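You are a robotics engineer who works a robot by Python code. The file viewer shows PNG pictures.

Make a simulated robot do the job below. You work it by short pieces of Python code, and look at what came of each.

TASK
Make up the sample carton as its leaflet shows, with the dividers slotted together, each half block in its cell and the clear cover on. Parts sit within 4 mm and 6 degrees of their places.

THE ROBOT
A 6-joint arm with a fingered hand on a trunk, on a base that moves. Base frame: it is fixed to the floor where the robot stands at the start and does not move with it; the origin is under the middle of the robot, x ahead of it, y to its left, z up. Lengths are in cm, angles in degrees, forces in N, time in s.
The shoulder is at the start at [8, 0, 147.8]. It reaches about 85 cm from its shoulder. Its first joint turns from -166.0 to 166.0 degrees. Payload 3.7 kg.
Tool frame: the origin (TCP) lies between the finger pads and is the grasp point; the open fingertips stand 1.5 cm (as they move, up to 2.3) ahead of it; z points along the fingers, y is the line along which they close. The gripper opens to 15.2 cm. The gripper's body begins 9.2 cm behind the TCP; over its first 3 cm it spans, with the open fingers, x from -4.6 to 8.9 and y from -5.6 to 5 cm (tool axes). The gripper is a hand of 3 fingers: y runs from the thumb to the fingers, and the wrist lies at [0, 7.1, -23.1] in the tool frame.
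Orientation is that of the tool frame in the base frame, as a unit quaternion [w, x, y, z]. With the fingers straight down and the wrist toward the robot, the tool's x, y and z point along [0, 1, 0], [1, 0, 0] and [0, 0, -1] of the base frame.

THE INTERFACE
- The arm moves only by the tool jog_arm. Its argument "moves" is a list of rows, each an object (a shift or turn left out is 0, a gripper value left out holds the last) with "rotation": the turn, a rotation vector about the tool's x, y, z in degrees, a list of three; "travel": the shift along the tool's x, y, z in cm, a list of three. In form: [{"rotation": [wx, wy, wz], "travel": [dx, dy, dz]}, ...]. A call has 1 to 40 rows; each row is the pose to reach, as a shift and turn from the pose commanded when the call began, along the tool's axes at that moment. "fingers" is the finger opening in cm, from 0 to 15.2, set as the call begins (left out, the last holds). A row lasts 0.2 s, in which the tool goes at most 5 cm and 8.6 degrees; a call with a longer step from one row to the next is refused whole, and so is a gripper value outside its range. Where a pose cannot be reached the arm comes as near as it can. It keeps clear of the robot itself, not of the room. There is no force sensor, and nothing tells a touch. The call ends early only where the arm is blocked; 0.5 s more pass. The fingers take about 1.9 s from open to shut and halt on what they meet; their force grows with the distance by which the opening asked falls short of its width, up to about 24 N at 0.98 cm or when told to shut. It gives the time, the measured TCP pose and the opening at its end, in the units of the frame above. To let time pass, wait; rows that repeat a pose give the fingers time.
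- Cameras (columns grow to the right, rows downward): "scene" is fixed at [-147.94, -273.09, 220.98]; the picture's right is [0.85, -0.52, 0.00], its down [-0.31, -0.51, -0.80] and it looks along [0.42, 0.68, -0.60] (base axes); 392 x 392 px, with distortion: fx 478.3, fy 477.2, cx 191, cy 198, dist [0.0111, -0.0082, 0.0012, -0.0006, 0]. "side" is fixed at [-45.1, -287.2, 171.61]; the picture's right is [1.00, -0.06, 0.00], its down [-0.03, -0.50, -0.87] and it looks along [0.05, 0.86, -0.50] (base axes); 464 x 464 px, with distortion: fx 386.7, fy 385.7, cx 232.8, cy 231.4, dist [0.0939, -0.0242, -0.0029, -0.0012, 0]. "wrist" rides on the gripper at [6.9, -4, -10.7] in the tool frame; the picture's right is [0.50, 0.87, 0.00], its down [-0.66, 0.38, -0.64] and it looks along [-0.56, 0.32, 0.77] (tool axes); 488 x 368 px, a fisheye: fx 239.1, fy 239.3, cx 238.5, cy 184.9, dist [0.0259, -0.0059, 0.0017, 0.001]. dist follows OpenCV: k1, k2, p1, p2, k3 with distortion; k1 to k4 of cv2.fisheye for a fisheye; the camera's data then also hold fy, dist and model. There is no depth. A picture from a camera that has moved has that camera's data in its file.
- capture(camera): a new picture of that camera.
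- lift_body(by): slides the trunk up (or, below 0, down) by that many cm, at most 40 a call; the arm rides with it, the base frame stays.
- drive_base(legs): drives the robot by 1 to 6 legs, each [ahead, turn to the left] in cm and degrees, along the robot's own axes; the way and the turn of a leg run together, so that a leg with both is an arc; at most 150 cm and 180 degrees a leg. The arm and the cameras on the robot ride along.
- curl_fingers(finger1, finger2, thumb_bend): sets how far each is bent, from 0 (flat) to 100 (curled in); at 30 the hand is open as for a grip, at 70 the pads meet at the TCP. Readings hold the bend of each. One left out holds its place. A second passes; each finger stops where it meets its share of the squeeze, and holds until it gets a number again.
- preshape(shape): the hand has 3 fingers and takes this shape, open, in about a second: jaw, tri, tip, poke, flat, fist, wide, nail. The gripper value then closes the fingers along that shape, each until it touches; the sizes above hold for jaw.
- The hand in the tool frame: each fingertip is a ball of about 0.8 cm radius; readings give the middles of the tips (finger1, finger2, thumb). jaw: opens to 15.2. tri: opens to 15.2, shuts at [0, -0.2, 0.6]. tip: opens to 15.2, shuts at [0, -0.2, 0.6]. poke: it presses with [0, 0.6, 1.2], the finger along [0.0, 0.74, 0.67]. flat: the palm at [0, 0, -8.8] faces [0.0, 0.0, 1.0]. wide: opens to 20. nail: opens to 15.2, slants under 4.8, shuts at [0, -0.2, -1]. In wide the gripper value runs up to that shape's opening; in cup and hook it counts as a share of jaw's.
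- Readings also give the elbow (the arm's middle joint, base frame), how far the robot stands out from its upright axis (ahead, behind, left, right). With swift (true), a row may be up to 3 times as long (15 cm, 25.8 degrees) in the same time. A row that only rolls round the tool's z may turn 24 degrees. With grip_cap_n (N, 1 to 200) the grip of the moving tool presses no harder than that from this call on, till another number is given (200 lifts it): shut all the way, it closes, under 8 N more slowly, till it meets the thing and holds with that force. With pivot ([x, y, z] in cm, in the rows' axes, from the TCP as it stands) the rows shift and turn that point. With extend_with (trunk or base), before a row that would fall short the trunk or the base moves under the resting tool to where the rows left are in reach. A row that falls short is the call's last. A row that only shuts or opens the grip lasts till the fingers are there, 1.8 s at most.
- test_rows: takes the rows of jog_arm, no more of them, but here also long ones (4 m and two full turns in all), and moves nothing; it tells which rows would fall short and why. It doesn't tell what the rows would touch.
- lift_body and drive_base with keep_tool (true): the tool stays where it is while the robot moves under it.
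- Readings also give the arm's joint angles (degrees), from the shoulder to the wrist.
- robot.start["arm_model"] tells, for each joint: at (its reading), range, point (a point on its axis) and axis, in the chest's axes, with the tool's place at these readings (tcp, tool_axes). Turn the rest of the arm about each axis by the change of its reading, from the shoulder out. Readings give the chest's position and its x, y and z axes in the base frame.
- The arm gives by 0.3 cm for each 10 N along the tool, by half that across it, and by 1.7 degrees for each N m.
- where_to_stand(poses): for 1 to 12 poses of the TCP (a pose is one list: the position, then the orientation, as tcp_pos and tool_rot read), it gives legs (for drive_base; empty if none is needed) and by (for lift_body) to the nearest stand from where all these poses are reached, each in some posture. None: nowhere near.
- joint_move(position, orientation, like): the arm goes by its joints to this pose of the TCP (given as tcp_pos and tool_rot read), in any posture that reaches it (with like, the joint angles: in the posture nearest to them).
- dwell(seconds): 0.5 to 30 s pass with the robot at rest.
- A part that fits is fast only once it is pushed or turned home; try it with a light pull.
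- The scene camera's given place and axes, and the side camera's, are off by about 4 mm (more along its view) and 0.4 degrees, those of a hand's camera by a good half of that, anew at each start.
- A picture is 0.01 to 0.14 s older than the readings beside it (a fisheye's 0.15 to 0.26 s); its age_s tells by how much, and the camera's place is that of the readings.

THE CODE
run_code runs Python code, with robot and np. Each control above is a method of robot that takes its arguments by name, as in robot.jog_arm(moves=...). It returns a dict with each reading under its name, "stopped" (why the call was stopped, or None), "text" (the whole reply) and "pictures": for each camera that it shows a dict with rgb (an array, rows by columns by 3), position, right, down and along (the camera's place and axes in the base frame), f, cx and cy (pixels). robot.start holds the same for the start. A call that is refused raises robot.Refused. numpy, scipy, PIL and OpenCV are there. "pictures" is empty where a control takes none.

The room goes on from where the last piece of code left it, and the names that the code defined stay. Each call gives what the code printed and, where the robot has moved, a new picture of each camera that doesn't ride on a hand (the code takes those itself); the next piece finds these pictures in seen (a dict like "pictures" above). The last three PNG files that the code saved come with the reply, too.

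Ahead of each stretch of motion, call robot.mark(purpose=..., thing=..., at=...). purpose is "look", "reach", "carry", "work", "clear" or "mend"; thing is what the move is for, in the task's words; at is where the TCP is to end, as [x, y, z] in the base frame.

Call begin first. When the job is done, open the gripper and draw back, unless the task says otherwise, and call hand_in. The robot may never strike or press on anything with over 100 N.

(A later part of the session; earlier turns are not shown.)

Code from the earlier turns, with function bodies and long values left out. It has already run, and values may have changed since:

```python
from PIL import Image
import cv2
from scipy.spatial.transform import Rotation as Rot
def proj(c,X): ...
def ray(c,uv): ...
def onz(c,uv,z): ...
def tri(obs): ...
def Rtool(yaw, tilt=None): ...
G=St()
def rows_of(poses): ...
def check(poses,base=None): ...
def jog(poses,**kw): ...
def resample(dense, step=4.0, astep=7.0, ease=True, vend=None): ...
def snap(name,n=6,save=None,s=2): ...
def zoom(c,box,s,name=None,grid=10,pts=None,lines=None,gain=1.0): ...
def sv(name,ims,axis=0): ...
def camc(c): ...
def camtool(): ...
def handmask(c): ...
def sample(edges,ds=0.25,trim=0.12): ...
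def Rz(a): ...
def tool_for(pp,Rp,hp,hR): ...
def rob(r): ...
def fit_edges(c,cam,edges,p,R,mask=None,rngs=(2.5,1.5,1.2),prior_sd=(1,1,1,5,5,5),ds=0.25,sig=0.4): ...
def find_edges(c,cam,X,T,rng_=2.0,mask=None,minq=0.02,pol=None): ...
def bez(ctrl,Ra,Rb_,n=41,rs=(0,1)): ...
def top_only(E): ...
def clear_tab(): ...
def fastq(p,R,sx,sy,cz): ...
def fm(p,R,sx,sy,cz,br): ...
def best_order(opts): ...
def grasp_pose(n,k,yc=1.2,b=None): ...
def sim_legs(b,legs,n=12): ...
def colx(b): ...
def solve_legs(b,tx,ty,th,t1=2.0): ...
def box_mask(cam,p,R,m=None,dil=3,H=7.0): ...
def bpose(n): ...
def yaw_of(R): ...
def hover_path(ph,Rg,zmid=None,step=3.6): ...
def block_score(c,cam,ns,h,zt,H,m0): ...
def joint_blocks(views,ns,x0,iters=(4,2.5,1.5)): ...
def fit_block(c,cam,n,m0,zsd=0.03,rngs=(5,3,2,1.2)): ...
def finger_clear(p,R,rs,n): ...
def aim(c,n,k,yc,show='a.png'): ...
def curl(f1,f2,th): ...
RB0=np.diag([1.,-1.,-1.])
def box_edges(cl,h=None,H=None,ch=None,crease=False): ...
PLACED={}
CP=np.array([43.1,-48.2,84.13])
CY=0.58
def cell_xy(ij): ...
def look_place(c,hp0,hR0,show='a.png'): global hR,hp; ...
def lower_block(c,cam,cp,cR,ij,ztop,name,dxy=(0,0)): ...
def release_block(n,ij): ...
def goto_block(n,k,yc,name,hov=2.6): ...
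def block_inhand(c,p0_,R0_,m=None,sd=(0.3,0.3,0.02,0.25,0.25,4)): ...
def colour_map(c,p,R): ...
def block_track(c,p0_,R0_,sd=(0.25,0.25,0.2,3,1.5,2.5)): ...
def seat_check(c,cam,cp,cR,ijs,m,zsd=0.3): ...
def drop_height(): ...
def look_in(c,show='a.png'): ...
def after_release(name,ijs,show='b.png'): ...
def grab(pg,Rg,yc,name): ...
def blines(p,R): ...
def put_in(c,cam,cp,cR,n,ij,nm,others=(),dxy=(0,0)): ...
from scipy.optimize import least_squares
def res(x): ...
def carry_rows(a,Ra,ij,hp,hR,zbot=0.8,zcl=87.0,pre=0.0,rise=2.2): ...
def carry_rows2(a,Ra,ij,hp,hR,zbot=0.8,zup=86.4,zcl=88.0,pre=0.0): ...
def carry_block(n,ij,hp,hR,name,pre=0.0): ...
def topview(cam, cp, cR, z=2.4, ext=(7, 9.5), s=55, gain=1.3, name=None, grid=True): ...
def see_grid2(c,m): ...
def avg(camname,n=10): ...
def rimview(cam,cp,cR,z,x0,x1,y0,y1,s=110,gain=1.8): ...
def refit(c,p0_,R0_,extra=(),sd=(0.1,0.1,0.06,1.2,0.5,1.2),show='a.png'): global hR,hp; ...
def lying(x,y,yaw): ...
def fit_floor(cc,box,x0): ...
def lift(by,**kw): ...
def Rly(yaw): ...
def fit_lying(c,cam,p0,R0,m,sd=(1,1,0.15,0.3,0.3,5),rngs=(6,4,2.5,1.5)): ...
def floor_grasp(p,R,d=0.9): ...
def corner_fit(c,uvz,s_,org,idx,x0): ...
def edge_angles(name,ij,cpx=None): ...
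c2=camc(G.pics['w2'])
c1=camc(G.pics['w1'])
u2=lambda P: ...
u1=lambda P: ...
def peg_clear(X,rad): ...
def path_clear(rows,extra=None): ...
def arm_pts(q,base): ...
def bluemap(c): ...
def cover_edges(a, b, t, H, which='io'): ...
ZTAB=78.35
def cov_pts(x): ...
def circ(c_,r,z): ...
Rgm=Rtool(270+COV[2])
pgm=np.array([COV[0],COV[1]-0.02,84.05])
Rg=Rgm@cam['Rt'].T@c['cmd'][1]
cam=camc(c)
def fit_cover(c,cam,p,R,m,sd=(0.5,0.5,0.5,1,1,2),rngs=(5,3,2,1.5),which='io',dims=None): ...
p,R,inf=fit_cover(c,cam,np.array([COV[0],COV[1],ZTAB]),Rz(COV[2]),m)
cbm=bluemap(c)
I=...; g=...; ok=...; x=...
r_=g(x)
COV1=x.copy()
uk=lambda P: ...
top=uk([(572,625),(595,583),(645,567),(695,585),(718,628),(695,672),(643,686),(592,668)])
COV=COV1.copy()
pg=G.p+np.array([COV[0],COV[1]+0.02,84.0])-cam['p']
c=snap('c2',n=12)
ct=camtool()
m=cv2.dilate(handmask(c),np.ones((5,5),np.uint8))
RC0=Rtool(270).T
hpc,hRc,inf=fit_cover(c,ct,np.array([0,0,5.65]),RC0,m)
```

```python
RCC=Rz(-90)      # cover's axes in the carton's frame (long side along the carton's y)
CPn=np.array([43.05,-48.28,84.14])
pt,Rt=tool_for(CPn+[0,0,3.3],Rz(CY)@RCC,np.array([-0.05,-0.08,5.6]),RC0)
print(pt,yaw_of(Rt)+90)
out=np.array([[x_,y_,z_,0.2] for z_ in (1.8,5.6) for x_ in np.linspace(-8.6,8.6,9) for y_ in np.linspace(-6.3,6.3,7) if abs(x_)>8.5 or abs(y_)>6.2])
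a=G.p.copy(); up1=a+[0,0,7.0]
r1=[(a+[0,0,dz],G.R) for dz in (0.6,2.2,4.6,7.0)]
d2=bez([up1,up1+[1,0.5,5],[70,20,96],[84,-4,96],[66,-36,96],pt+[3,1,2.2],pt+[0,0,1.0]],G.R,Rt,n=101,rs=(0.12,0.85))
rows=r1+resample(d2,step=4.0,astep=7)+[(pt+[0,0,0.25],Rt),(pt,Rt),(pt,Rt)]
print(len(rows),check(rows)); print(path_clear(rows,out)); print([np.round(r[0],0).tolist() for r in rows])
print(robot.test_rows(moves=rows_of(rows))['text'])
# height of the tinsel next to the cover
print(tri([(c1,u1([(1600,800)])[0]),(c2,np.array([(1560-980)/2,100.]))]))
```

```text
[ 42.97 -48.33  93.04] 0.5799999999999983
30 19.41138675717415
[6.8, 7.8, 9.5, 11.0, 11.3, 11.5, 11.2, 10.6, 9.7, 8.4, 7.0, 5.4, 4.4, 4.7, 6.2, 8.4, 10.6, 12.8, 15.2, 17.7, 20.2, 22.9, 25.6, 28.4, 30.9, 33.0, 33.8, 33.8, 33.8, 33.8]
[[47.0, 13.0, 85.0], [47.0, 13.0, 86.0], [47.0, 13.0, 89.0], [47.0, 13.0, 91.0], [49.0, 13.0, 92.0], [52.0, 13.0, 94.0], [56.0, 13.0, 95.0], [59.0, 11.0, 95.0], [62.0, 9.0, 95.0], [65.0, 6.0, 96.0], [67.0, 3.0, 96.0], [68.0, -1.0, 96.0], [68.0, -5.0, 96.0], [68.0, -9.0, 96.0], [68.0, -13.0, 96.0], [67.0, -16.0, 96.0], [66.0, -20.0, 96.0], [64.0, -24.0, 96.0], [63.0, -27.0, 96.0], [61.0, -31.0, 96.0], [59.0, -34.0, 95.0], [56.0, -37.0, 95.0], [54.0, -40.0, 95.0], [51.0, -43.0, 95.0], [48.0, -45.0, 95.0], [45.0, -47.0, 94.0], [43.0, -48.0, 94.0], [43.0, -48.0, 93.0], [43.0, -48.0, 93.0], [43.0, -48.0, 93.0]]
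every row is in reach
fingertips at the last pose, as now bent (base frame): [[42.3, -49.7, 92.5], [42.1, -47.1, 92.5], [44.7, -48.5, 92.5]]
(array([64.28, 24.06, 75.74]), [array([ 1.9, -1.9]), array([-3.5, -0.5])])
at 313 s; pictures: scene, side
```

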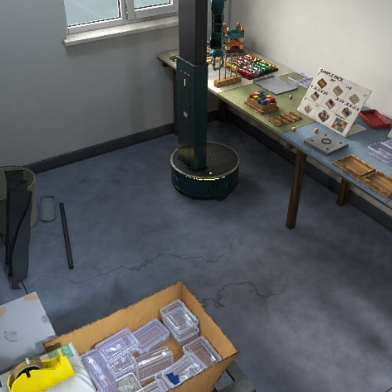

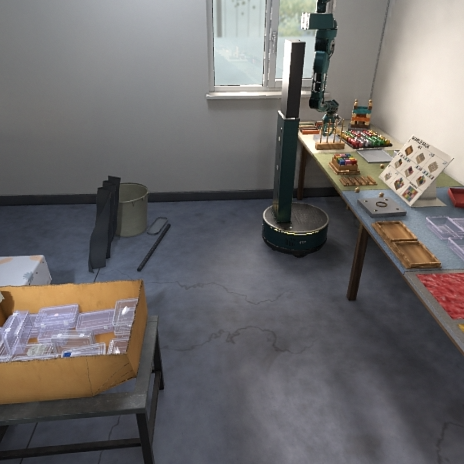

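```python
robot.mark(purpose='carry',thing='clear cover',at=[43.0,-48.3,88.7])
jog(r1); print(G.last['fingertips'])
c=snap('c3',n=8); ct=camtool(); ct['rgb']=c['rgb']
m=cv2.dilate(handmask(c),np.ones((5,5),np.uint8))
hpc2,hRc2,inf=fit_cover(c,ct,hpc,hRc,m)
print(hpc2,np.degrees(Rot.from_matrix(hRc2@RC0.T).as_rotvec()),inf['n'],inf['mad'],inf['per'])
zoom(ct,(60,0,440,280),3,'a.png',lines=inf['lines']);
```

```text
t 314.7 stopped None tcp [47.33 12.72 91.12] err [-0.14 -0.2   0.11] rot err [ 0.08 -0.1  -0.02] open 1.94 bend [68.0, 66.0, 65.0] q [-45.1, -10.7, 0.0, 109.3, 28.3, -69.6, 132.8] cz 147.86
[[1.19, 0.72, 0.54], [-1.37, 0.79, 0.49], [-0.04, -1.6, 0.48]]
[-0.09 -0.07  5.13] [ 1.55  0.3  -1.15] 175 0.17116887782546242 [-0.01, -0.03, 0.38, -0.17, 0.01, 0.02, -0.43, -0.34]
at 315 s; pictures: scene, side, a.png
```

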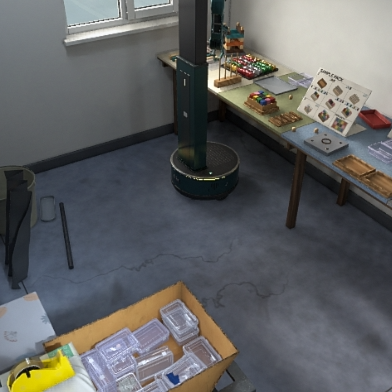

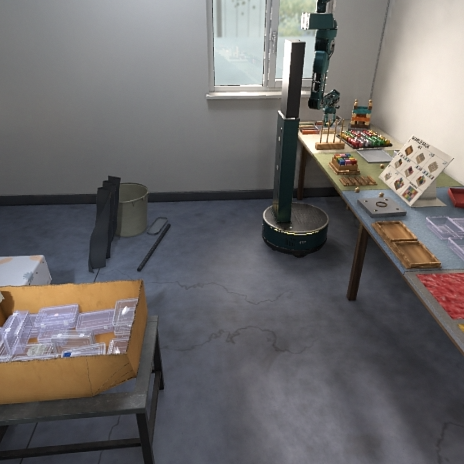

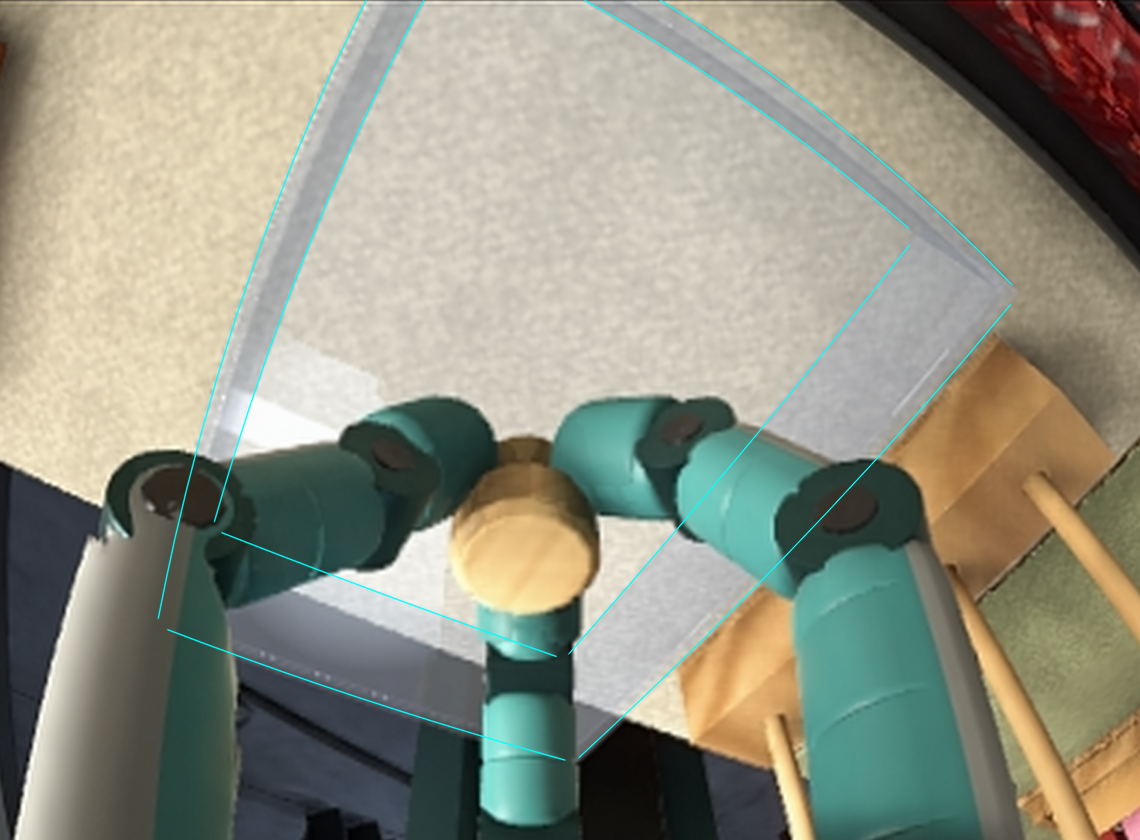

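```python
hpc,hRc=hpc2,hRc2
pt,Rt=tool_for(CPn+[0,0,3.2],Rz(CY)@RCC,hpc,hRc)
up1=G.p.copy()
d2=bez([up1,up1+[1,0.5,5],[70,20,96],[84,-4,96],[66,-36,96],pt+[3,1,2.4],pt+[0,0,1.0]],G.R,Rt,n=101,rs=(0.12,0.85))
rows=resample(d2,step=4.0,astep=7)+[(pt+[0,0,0.25],Rt),(pt,Rt),(pt,Rt)]
print(len(rows),check(rows),min(path_clear(rows,out)))
tx=robot.test_rows(moves=rows_of(rows))['text']; print(tx[:40])
if tx.startswith('every'):
    jog(rows); print(G.last['fingertips'])
    c=snap('c4',n=16); cam=camc(c); ct=camtool(); ct['rgb']=c['rgb']
    Lc=[(hpc+hRc@np.array(e_[0]),hpc+hRc@np.array(e_[1])) for e_ in cover_edges(*COV[3:])]
    sv('a.png',[zoom(ct,(60,0,440,280),3.6,gain=1.15)],1); sv('b.png',[zoom(ct,(60,0,440,280),3.6,gain=1.15,lines=Lc)],1)
```

```text
26 21.75518793715576 4.4
every row is in reach
fingertips at the 
t 320.4 stopped None tcp [ 43.12 -48.45  92.39] err [ 0.01 -0.06 -0.08] rot err [ 0.11 -0.01 -0.08] open 1.87 bend [67.0, 67.0, 65.0] q [83.0, 13.1, 0.0, 85.2, 38.0, -91.2, 102.5] cz 147.86
[[1.24, 0.7, 0.64], [-1.37, 0.79, 0.49], [-0.04, -1.6, 0.48]]
at 320 s; pictures: scene, side, a.png, b.png
```

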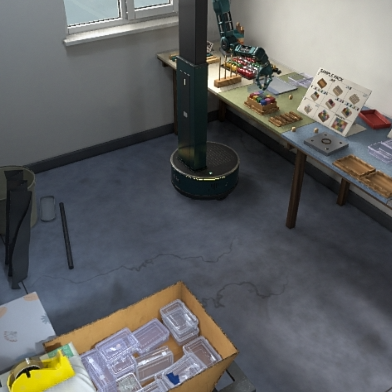

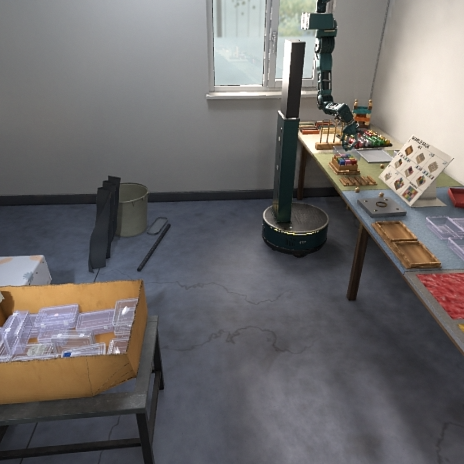

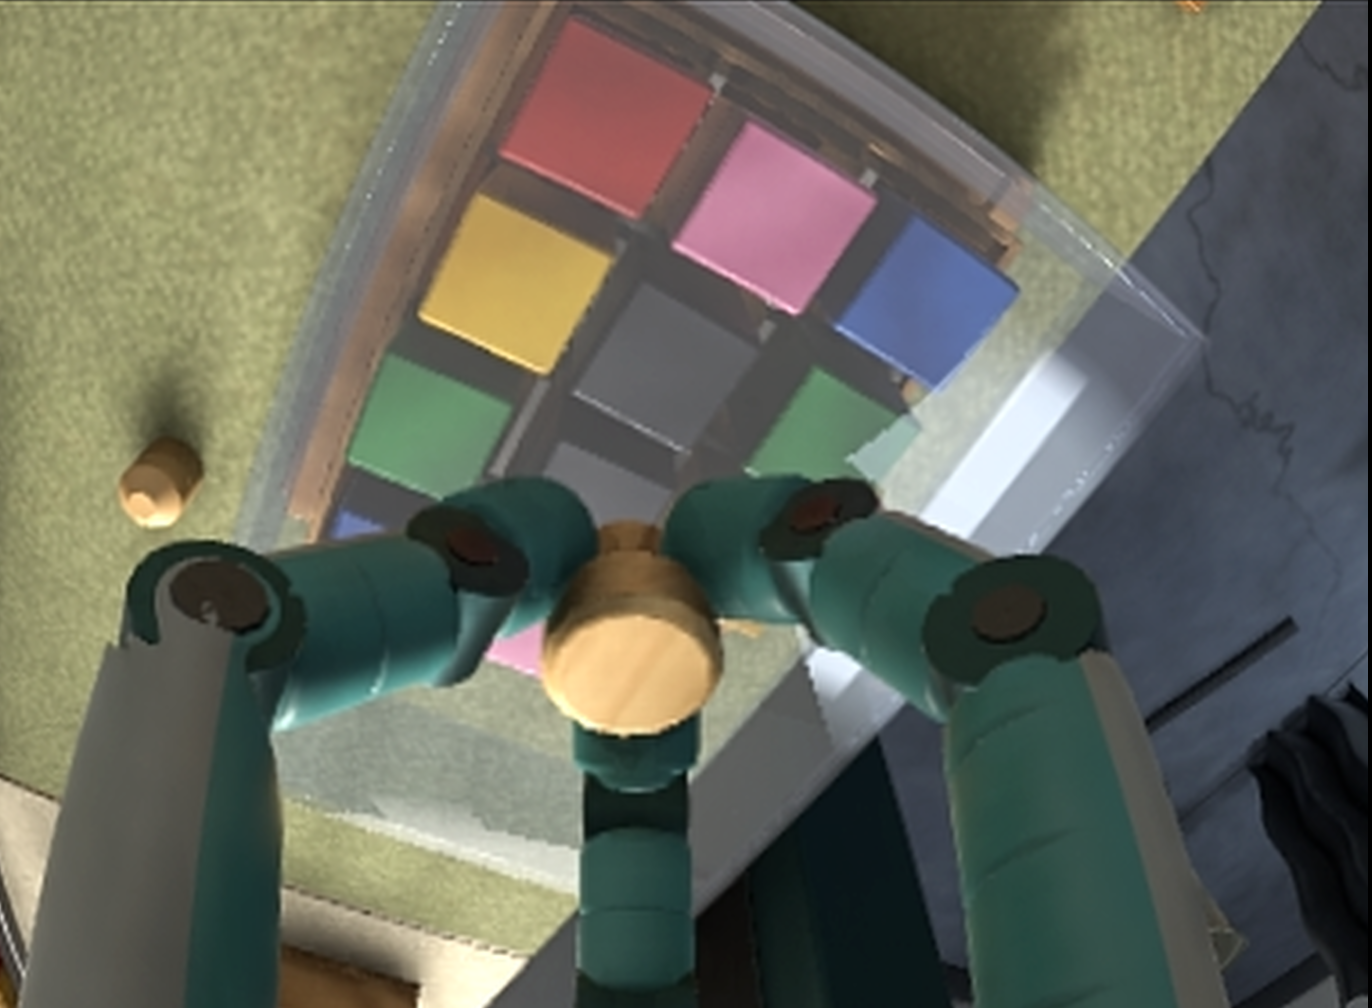

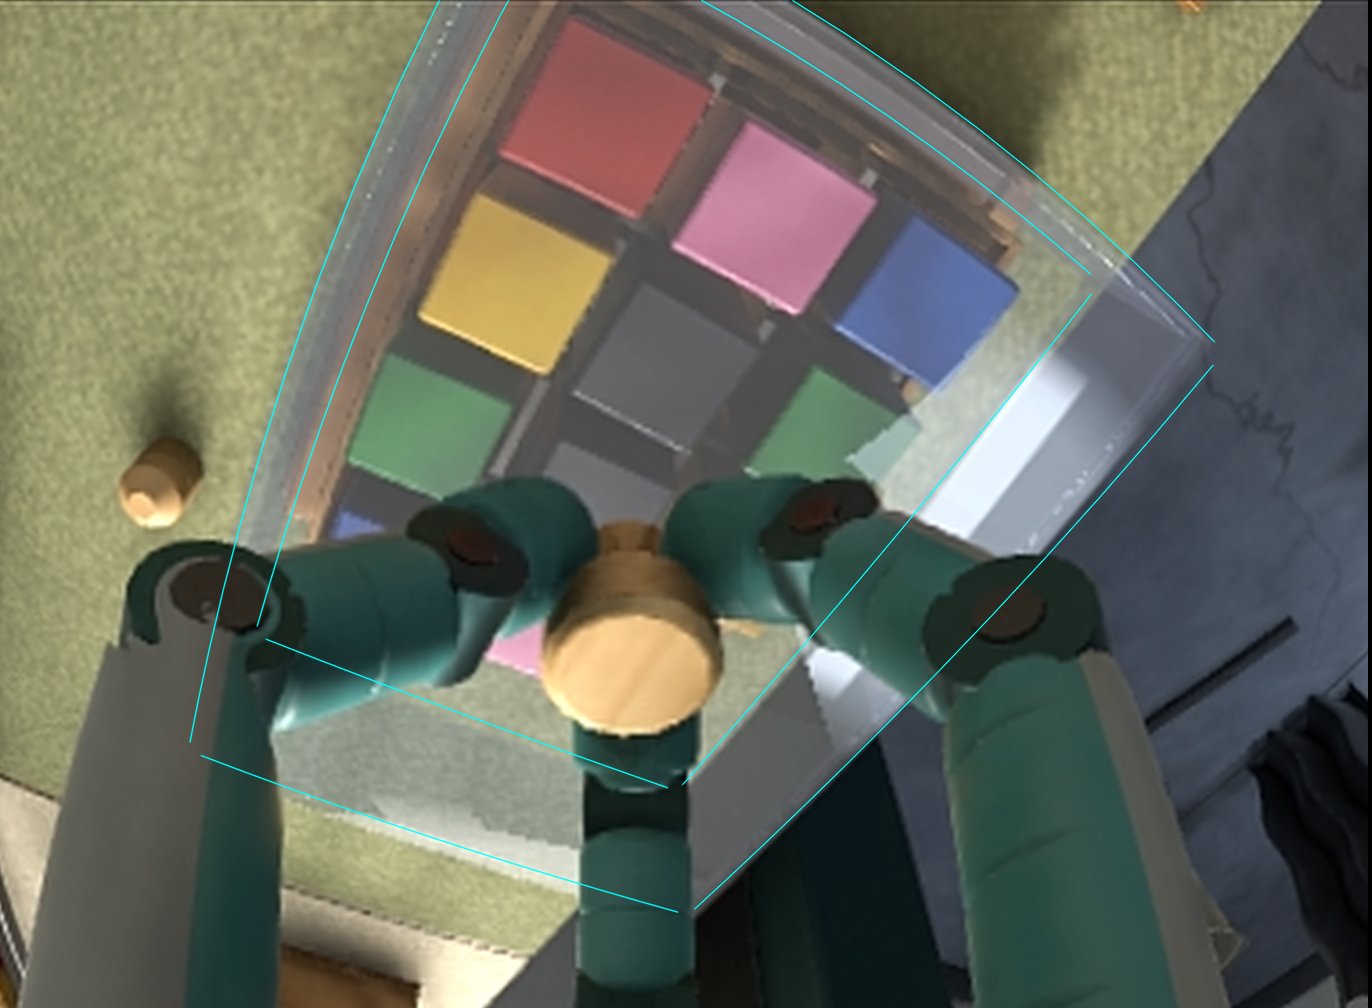

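```python
def top_edges(x,y,yw,z=2.43,h=1.42,cl=None):
    R_=Rz(yw); o=np.array([x,y,z]); E=[]
    for k in range(4):
        Rk_=R_@Rz(90*k); E.append((o+Rk_@[h,-1.15,0],o+Rk_@[h,1.15,0],None,10))
    return E
# landmark edges: where each top edge was seen in pictures with a well-fitted carton
def reg(name):
    c=G.pics[name]; m=handmask(c); cam0=camc(c); mg=box_mask(camtool(),np.array([-0.05,1.0,-0.37]),Rot.from_rotvec(np.radians([-4.5,0,0])).as_matrix()@RB0,m,5) if name in('g30','g31','g32') else m
    m1=mg
    for ij in PLACED:
        if ij==(2,2) and name!='g34': continue
        if ij==(2,3) and name in('g24','g22'): continue
        mg=box_mask(cam0,CP+Rz(CY)@np.r_[cell_xy(ij),2.45],Rz(CY),mg,6,H=2.8)
    return (c,m1)+see_grid2(c,mg)
REG={n:reg(n) for n in ('g24','g30','g31')}
ims=[]
for n,(c_,m_,cam_,cp_,cR_,inf_) in REG.items():
    ims.append(zoom(cam_,(110,0,340,210),2.8,lines=inf_['lines'],gain=1.4))
sv('a.png',ims,1)
LM={}
for ij in ((0,3),(1,3),(2,3),(0,2),(0,1),(1,2)):
    for n,(c_,m_,cam_,cp_,cR_,inf_) in REG.items():
        if ij==(2,3) and n=='g24': continue
        p_=cp_+cR_@np.r_[cell_xy(ij),2.45]
        E=[e for e in box_edges(cR_.T@(cam_['position']-p_),H=2.3,crease=True) if e[0][2]>-0.5 and e[1][2]>-0.5]
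        best=None
        for ox in (-0.2,0,0.2):
            for oy in (-0.2,0,0.2):
                t=fit_edges(c_,cam_,E,p_+[ox,oy,0],cR_,m_,rngs=(2.5,1.5),prior_sd=(0.3,0.3,0.002,0.01,0.01,2),sig=0.6)
                s_=np.mean([min(abs(v),1.2) if v is not None else 0.6 for v in t[2]['per']])-0.01*t[2]['n']
                if best is None or s_<best[0]: best=(s_,)+t
        q=cR_.T@(best[1]-cp_); LM.setdefault(ij,[]).append(np.r_[q[:2]-cell_xy(ij),yaw_of(cR_.T@best[2])])
        print(ij,n,np.round(LM[ij][-1],2),best[3]['n'],best[3]['per'])
```

```text
grid [ 43.06 -48.2   84.27] [-0.03  0.04  0.55] 121 0.12 [-0.11, -0.21, 0.17, -0.3, -0.21, 0.91, 0.49, 0.31, 0.58, 0.03, 0.07, 0.01, 0.23, 0.01, 0.05, 0.02, -0.05]
grid [ 43.   -48.29  84.24] [-0.    0.    0.53] 75 0.26 [-0.18, -0.29, 1.33, -0.46, 0.77, -0.07, 0.6, 1.5, 0.32, 0.27, -0.04, 1.27, -0.18, -0.06]
grid [ 43.02 -48.24  84.13] [-0.01  0.    0.55] 49 0.14 [-0.54, -0.5, -0.02, -0.1, 0.14, 0.04, 0.08, -0.05, 0.08, -0.03, 0.92, -0.75, -0.02]
(0, 3) g24 [-0.28 -0.17  0.41] 36 [0.38, -0.32, 0.1, -0.15]
(0, 3) g30 [-0.28  0.04  0.46] 36 [-1.0, 0.35, -0.04, -0.01]
(0, 3) g31 [-0.27  0.17  0.07] 21 [-0.14, None, 0.22, -0.18]
(1, 3) g24 [-0.07 -0.28  0.22] 24 [None, -0.01, 0.38, -0.16]
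(1, 3) g30 [ 0.03 -0.32  0.07] 29 [0.33, -0.06, -0.32, 0.37]
(1, 3) g31 [-0.2  -0.24 -0.95] 30 [0.66, -0.15, -0.38, 0.65]
(2, 3) g30 [ 0.06 -0.    0.34] 36 [0.22, -0.17, 0.35, -0.82]
(2, 3) g31 [ 0.12 -0.26  0.06] 35 [0.18, -0.15, 0.43, -0.61]
(0, 2) g24 [-0.24  0.25 -0.3 ] 20 [0.02, None, 0.32, -0.26]
(0, 2) g30 [-0.26 -0.12  0.13] 36 [-0.61, 0.35, 0.27, -0.27]
(0, 2) g31 [ 0.23 -0.24 -0.63] 28 [-0.81, 0.38, -0.07, 0.08]
(0, 1) g24 [ 0.14  0.17 -0.81] 14 [0.11, -0.09, 0.03, None]
(0, 1) g30 [ 0.11 -0.2   0.34] 35 [-0.4, 0.27, -0.06, -0.01]
(0, 1) g31 [ 0.12 -0.32  0.29] 36 [-0.55, 0.29, -0.02, -0.03]
(1, 2) g24 [-0.01 -0.   -1.09] 20 [0.09, -0.04, 0.06, -0.21]
(1, 2) g30 [0.03 0.03 0.46] 32 [-0.37, 0.43, 0.21, -0.19]
(1, 2) g31 [ 0.12 -0.03 -3.07] 33 [-1.02, 0.21, -0.16, 0.73]
at 320 s; pictures: a.png
```

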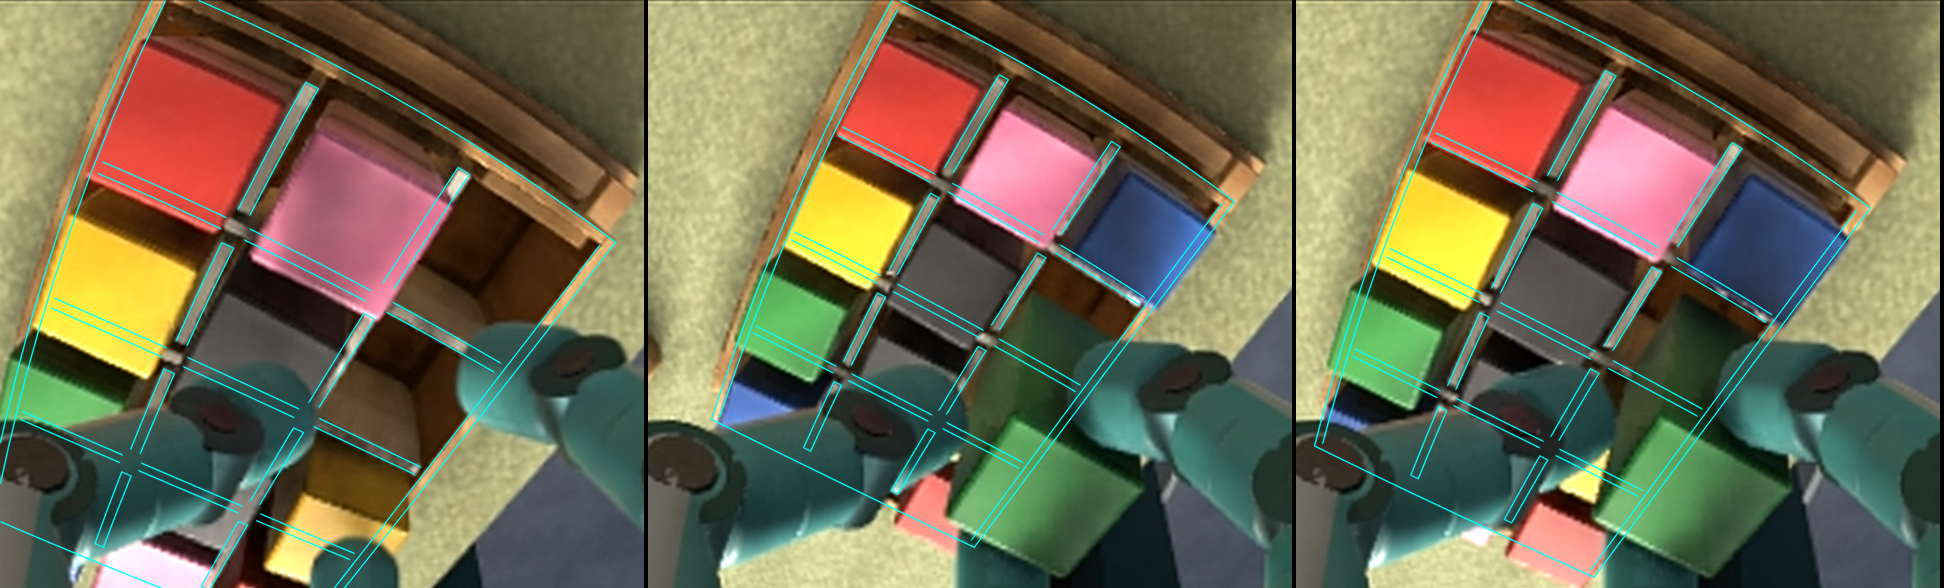

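```python
def crop(im,s=60): return im[int(0.8*s):int(13.2*s),int(5.2*s):]
ims=[crop(topview(REG[n][2],REG[n][3],REG[n][4],z=2.43,s=60,gain=1.3)) for n in ('g24','g30')]
ims.append(crop(topview(cam,CPn,Rz(CY),z=2.43,s=60,gain=1.3)))
c_,m_,cam_,cp_,cR_,_=reg('y14b'); ims.append(crop(topview(cam_,cp_,cR_,z=2.43,s=60,gain=1.3)))
Image.fromarray(np.vstack([np.hstack(ims[:2]),np.hstack(ims[2:])])).save('a.png')
```

```text
grid [ 43.01 -48.18  84.16] [-0.   0.   0.5] 84 0.1 [0.1, 0.03, -0.12, -0.26, -0.08, -0.1, -0.34, -0.03, 0.48, -0.32, 0.07, 0.01, 0.06]
at 320 s; pictures: a.png
```

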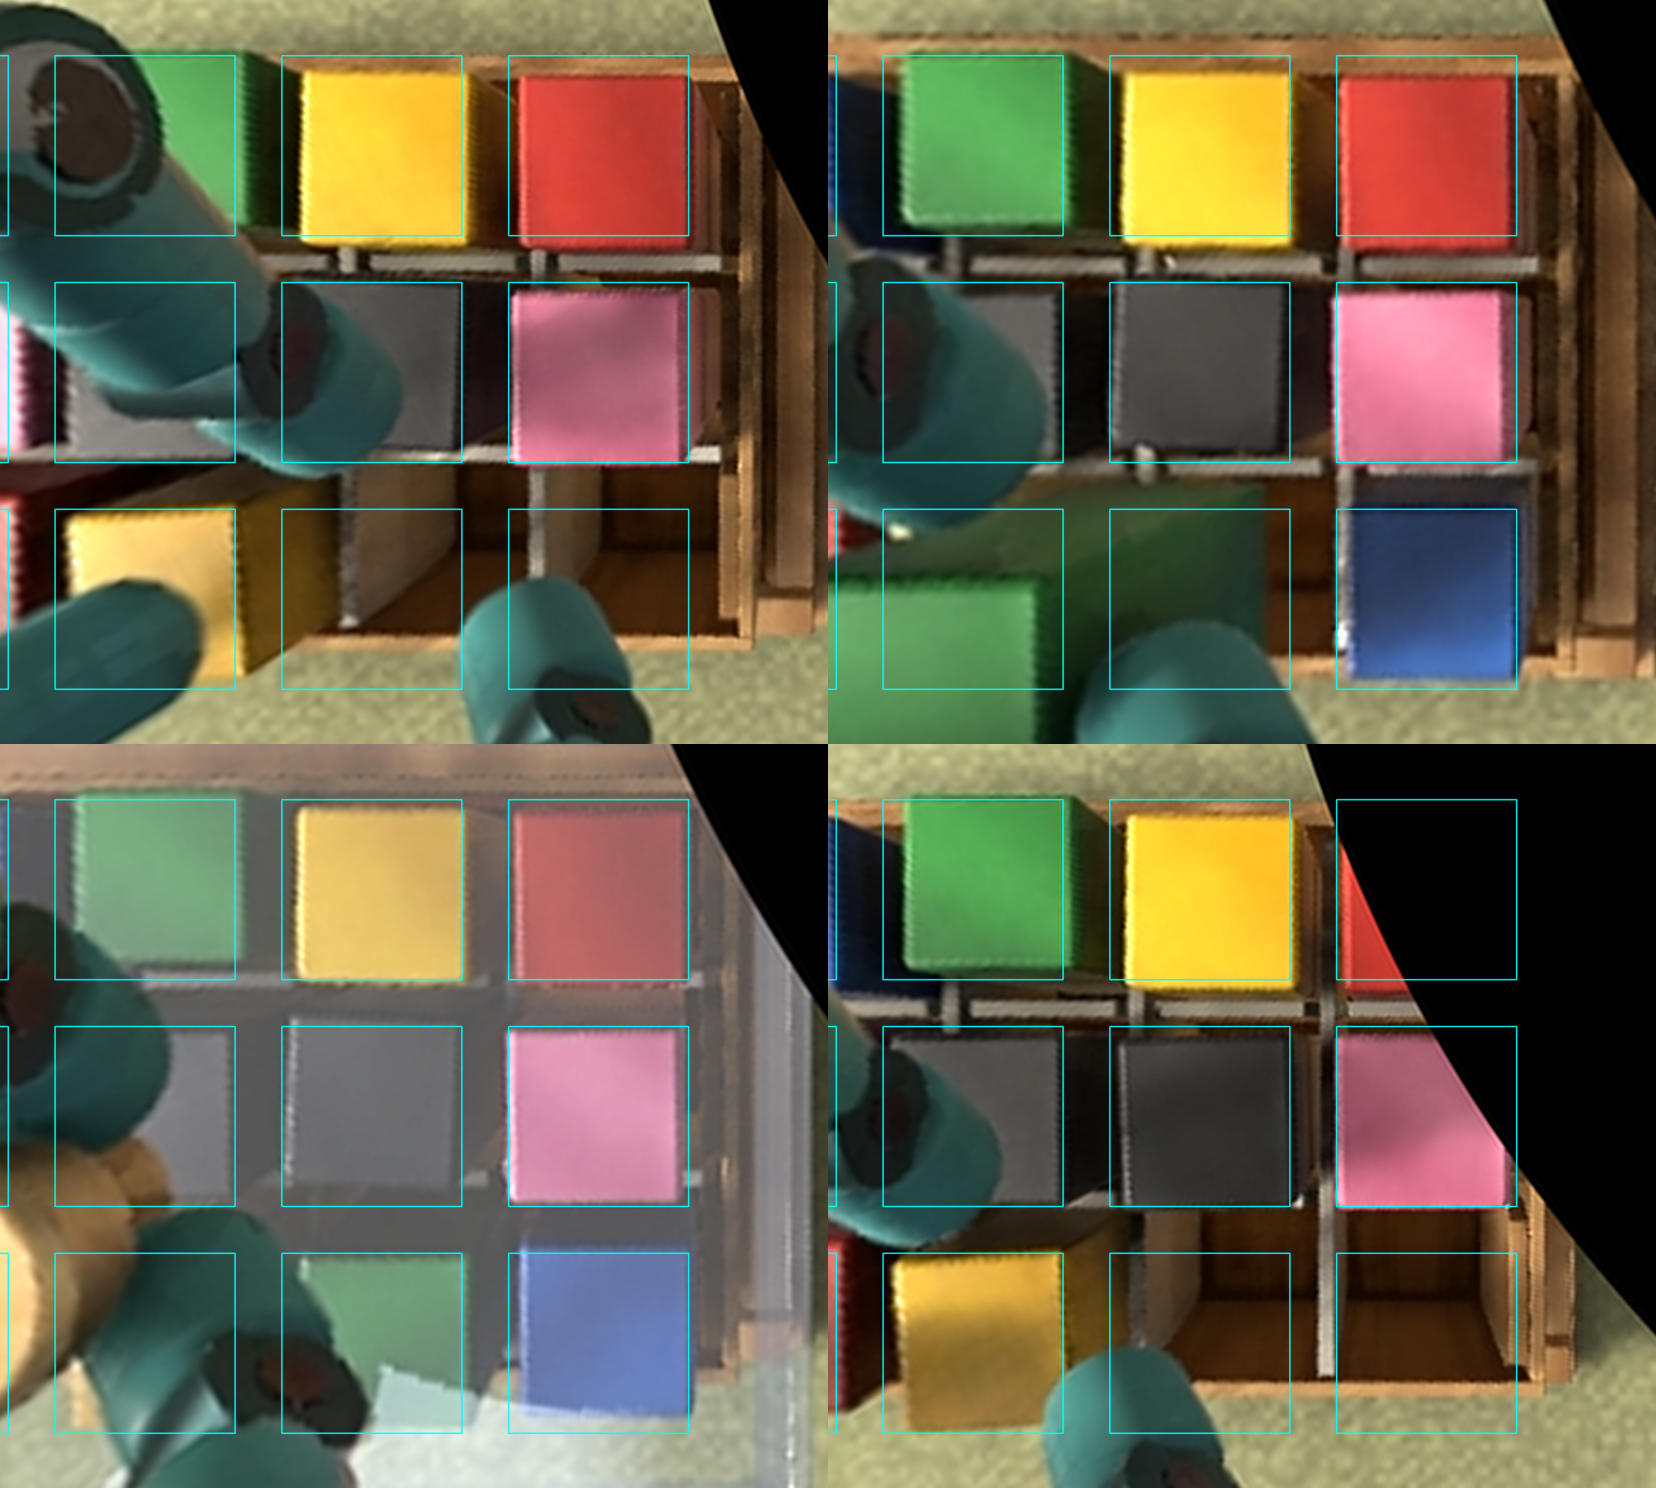

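```python
RECT={(0,2):(5.0,2.08,-0.68,-3.48),(0,3):(4.95,2.07,-4.3,-7.13),(1,3):(1.35,-1.52,-4.18,-6.98),(0,1):(5.33,2.43,3.05,0.23),(2,3):(-2.27,-5.12,-4.42,-7.2)}
def rect_edges(RC,z=2.43):
    E=[]
    for ij,(xf,xn,yl,yr) in RC.items():
        E+=[((xf,yl-0.3,z),(xf,yr+0.3,z),None,10),((xn,yl-0.3,z),(xn,yr+0.3,z),None,10),((xf-0.3,yl,z),(xn+0.3,yl,z),None,10),((xf-0.3,yr,z),(xn+0.3,yr,z),None,10)]
    return E
acc={}
for n,(c_,m_,cam_,cp_,cR_,inf_) in REG.items():
    X,T,Pl,I=sample(rect_edges(RECT)); e,nn,ok=find_edges(c_,cam_,cp_+X@cR_.T,T@cR_.T,1.3,m_)
    d=ray(cam_,e); zz=(cp_+cR_@[0,0,2.43])[2]; Q=(cam_['position']+d*((zz-cam_['position'][2])/d[:,2])[:,None]-cp_)@cR_
    for j in range(20):
        ij=list(RECT)[j//4]
        if ij==(2,3) and n=='g24': continue
        s_=ok&(I==j)
        if s_.sum()>=5: acc.setdefault(j,[]).append(round(float(np.median(Q[s_,0 if j%4<2 else 1])),2))
RECT2={ij:tuple(float(np.mean(acc.get(4*k+j,[RECT[ij][j]]))) for j in range(4)) for k,ij in enumerate(RECT)}
for k,ij in enumerate(RECT): print(ij,[acc.get(4*k+j) for j in range(4)])
def look_cover(c,cp0,show='a.png',rngs=(3,2,1.3)):
    global hpc,hRc
    cam=camc(c); ct=camtool(); ct['rgb']=c['rgb']; m=cv2.dilate(handmask(c),np.ones((3,3),np.uint8))
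    m[150:,125:150]=1; m[150:,350:390]=1
    cp,cR,i1=fit_edges(c,cam,rect_edges(RECT2),cp0,Rz(CY),m,rngs=(2,1.5,1.2),prior_sd=(0.3,0.3,0.15,0.08,0.08,0.3),sig=0.5)
    print('carton',cp,np.degrees(Rot.from_matrix(cR).as_rotvec()),i1['n'],round(i1['mad'],2),i1['per'])
    E=[(e[0],e[1],None,40) for e in cover_edges(*COV[3:])]
    hpc,hRc,i2=fit_edges(c,ct,E,hpc,hRc,m,rngs=rngs,prior_sd=(0.2,0.2,0.15,1,1,1.5),sig=0.5)
    print('cover in hand',hpc,np.degrees(Rot.from_matrix(hRc@RC0.T).as_rotvec()),i2['n'],round(i2['mad'],2),i2['per'])
    Pp=cam['p']+cam['Rt']@hpc; PR=cam['Rt']@hRc
    print('cover on carton',cR.T@(Pp-cp),np.degrees(Rot.from_matrix(cR.T@PR@RCC.T).as_rotvec()))
    L2=[(cam['p']+cam['Rt']@a,cam['p']+cam['Rt']@b_) for a,b_ in i2['lines']]
    zoom(cam,(60,0,440,280),3.8,show,gain=1.2,lines=i1['lines']+L2)
    return cam,cp,cR
cam,cp,cR=look_cover(c,CPn+[0.12,0.04,0])
```

```text
(0, 2) [[4.97, 4.97, 4.97], [2.13, 2.12, 2.13], [-0.71, -0.61, -0.74], [-3.49, -3.4, -3.51]]
(0, 3) [[4.96, 4.98, 4.96], [2.09, 2.09, 2.1], [-4.35, -4.23, -4.36], [-7.12, -7.12]]
(1, 3) [[1.32, 1.33, 1.33], [-1.54, -1.5, -1.48], [-4.22, -4.11, -4.24], [-6.99, -6.91, -7.01]]
(0, 1) [[5.38, 5.36, 5.37], [2.47, 2.49], [3.09, 2.95], [0.22, 0.3, 0.18]]
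(2, 3) [[-2.33, -2.28], [-5.13, -5.08], [-4.37, -4.42], [-7.17, -7.19]]
carton [ 43.17 -48.25  84.17] [-0.02  0.01  0.52] 191 0.14 [0.56, 0.1, 0.05, 0.01, -0.46, 0.42, 0.01, -0.45, -0.35, -0.35, -0.02, 0.24, 0.03, -0.06, 0.06, 0.07, 0.02, -0.01, 0.02, 0.06]
cover in hand [-0.24 -0.14  5.11] [ 1.34 -1.8  -1.09] 176 0.22 [0.08, -0.05, -1.11, -0.89, -0.18, 0.01, 0.11, 0.11]
cover on carton [0.01 0.06 3.09] [ 2.27  0.18 -0.03]
at 320 s; pictures: a.png
```

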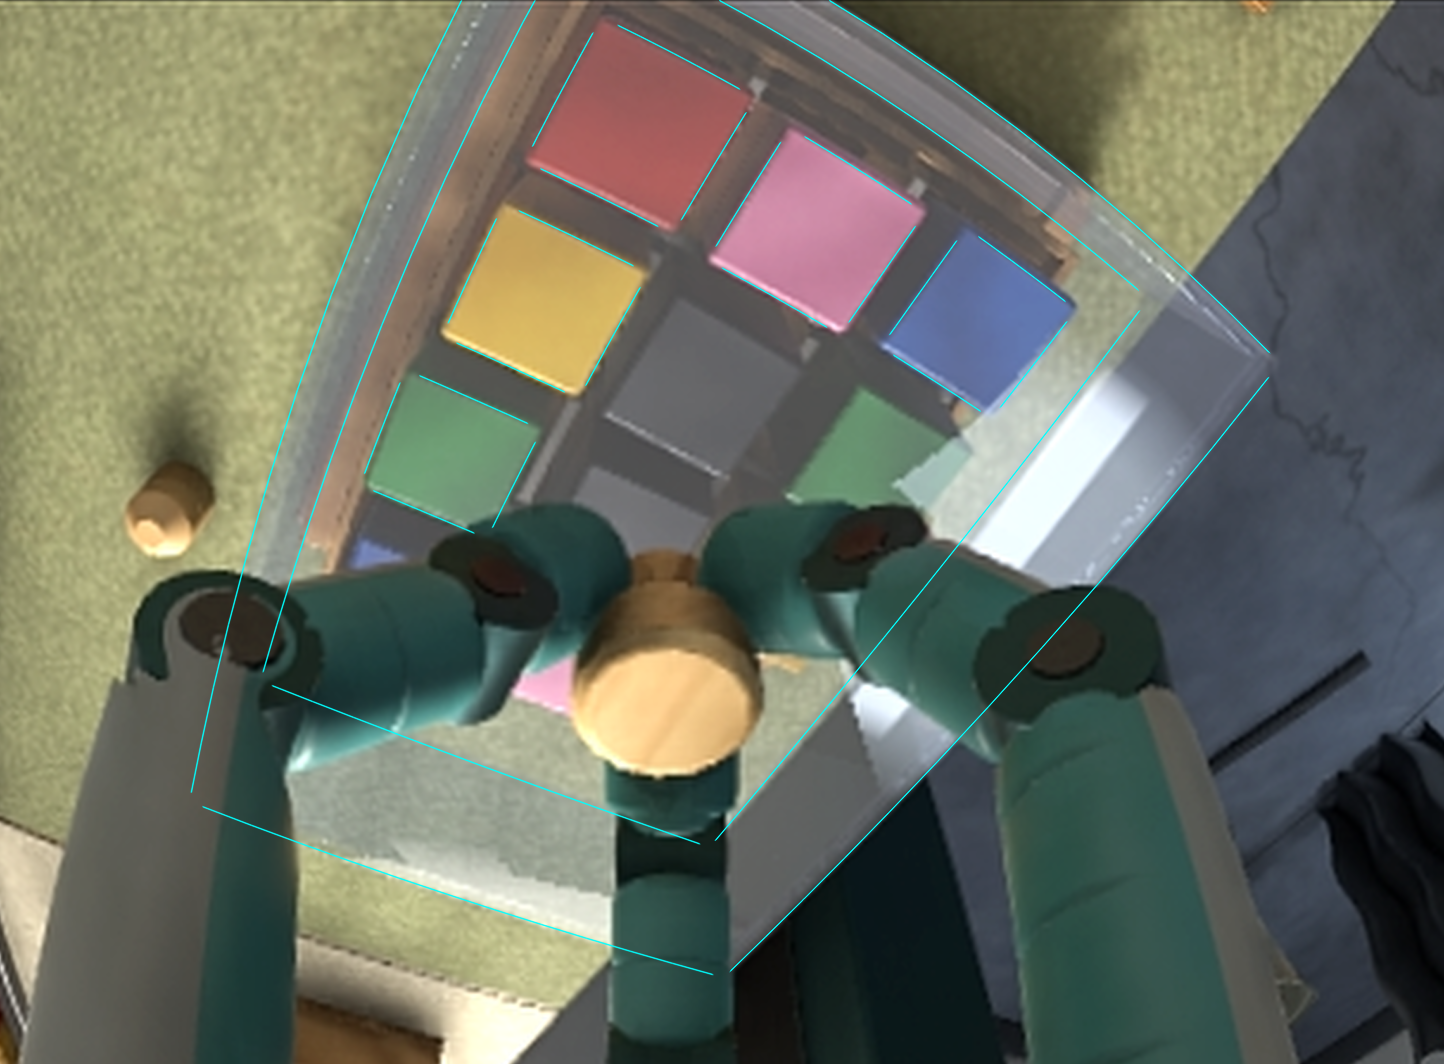

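```python
def knob_edges(r=1.115,z=6.78,t0=0,t1=360,n=24):
    ts=np.radians(np.linspace(t0,t1,n+1)); return [((r*np.cos(a),r*np.sin(a),z),(r*np.cos(b),r*np.sin(b),z),None,1) for a,b in zip(ts[:-1],ts[1:])]
def knob_px(c):
    im=c['rgb'].astype(float); wood=np.clip(((im[...,0]-im[...,2])-45)/25,0,1)*np.clip((im[...,0]-150)/25,0,1)
    wood[:175]=0; wood[:,:205]=0; wood[:,266:]=0; wood[215:]=0
    prof=[]
    for u in range(226,246,2):
        col=cv2.GaussianBlur((im[...,0]-im[...,1]*0.8),(0,0),0.6)[190:212,u]; g=-np.diff(col); w=np.clip(g-0.4*g.max(),0,None); prof.append((w*(np.arange(21)+190.5)).sum()/w.sum())
    return np.round(prof,1)
for n in ('c3','c4'): print(n,knob_px(G.pics[n]))
ims=[]
for n,(p_,R_) in (('c3',(hpc2,hRc2)),('c4',(hpc,hRc))):
    ct=camtool(); ct['rgb']=G.pics[n]['rgb']
    ims.append(zoom(ct,(205,140,265,215),9,lines=[(p_+R_@np.array(e[0]),p_+R_@np.array(e[1])) for e in knob_edges()]))
sv('a.png',ims,1)
ct=camtool(); im=c['rgb'].astype(float); bl=(im[...,2]-im[...,0]*0.5-im[...,1]*0.5)/(im.sum(2)/3+5)
ct['rgb']=np.dstack([np.clip((bl+0.35)/0.55*255,0,255)]*3).astype(np.uint8)
Lc=[(hpc+hRc@np.array(e_[0]),hpc+hRc@np.array(e_[1])) for e_ in cover_edges(*COV[3:])]
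zoom(ct,(100,0,410,260),4.6,'b.png',lines=Lc);
```

```text
c3 [203.1 203.3 203.9 204.5 204.5 204.5 204.2 203.8 203.4 202.5]
c4 [202.7 203.  203.3 203.8 203.7 203.3 203.3 203.3 203.1 202.2]
at 320 s; pictures: a.png, b.png
```

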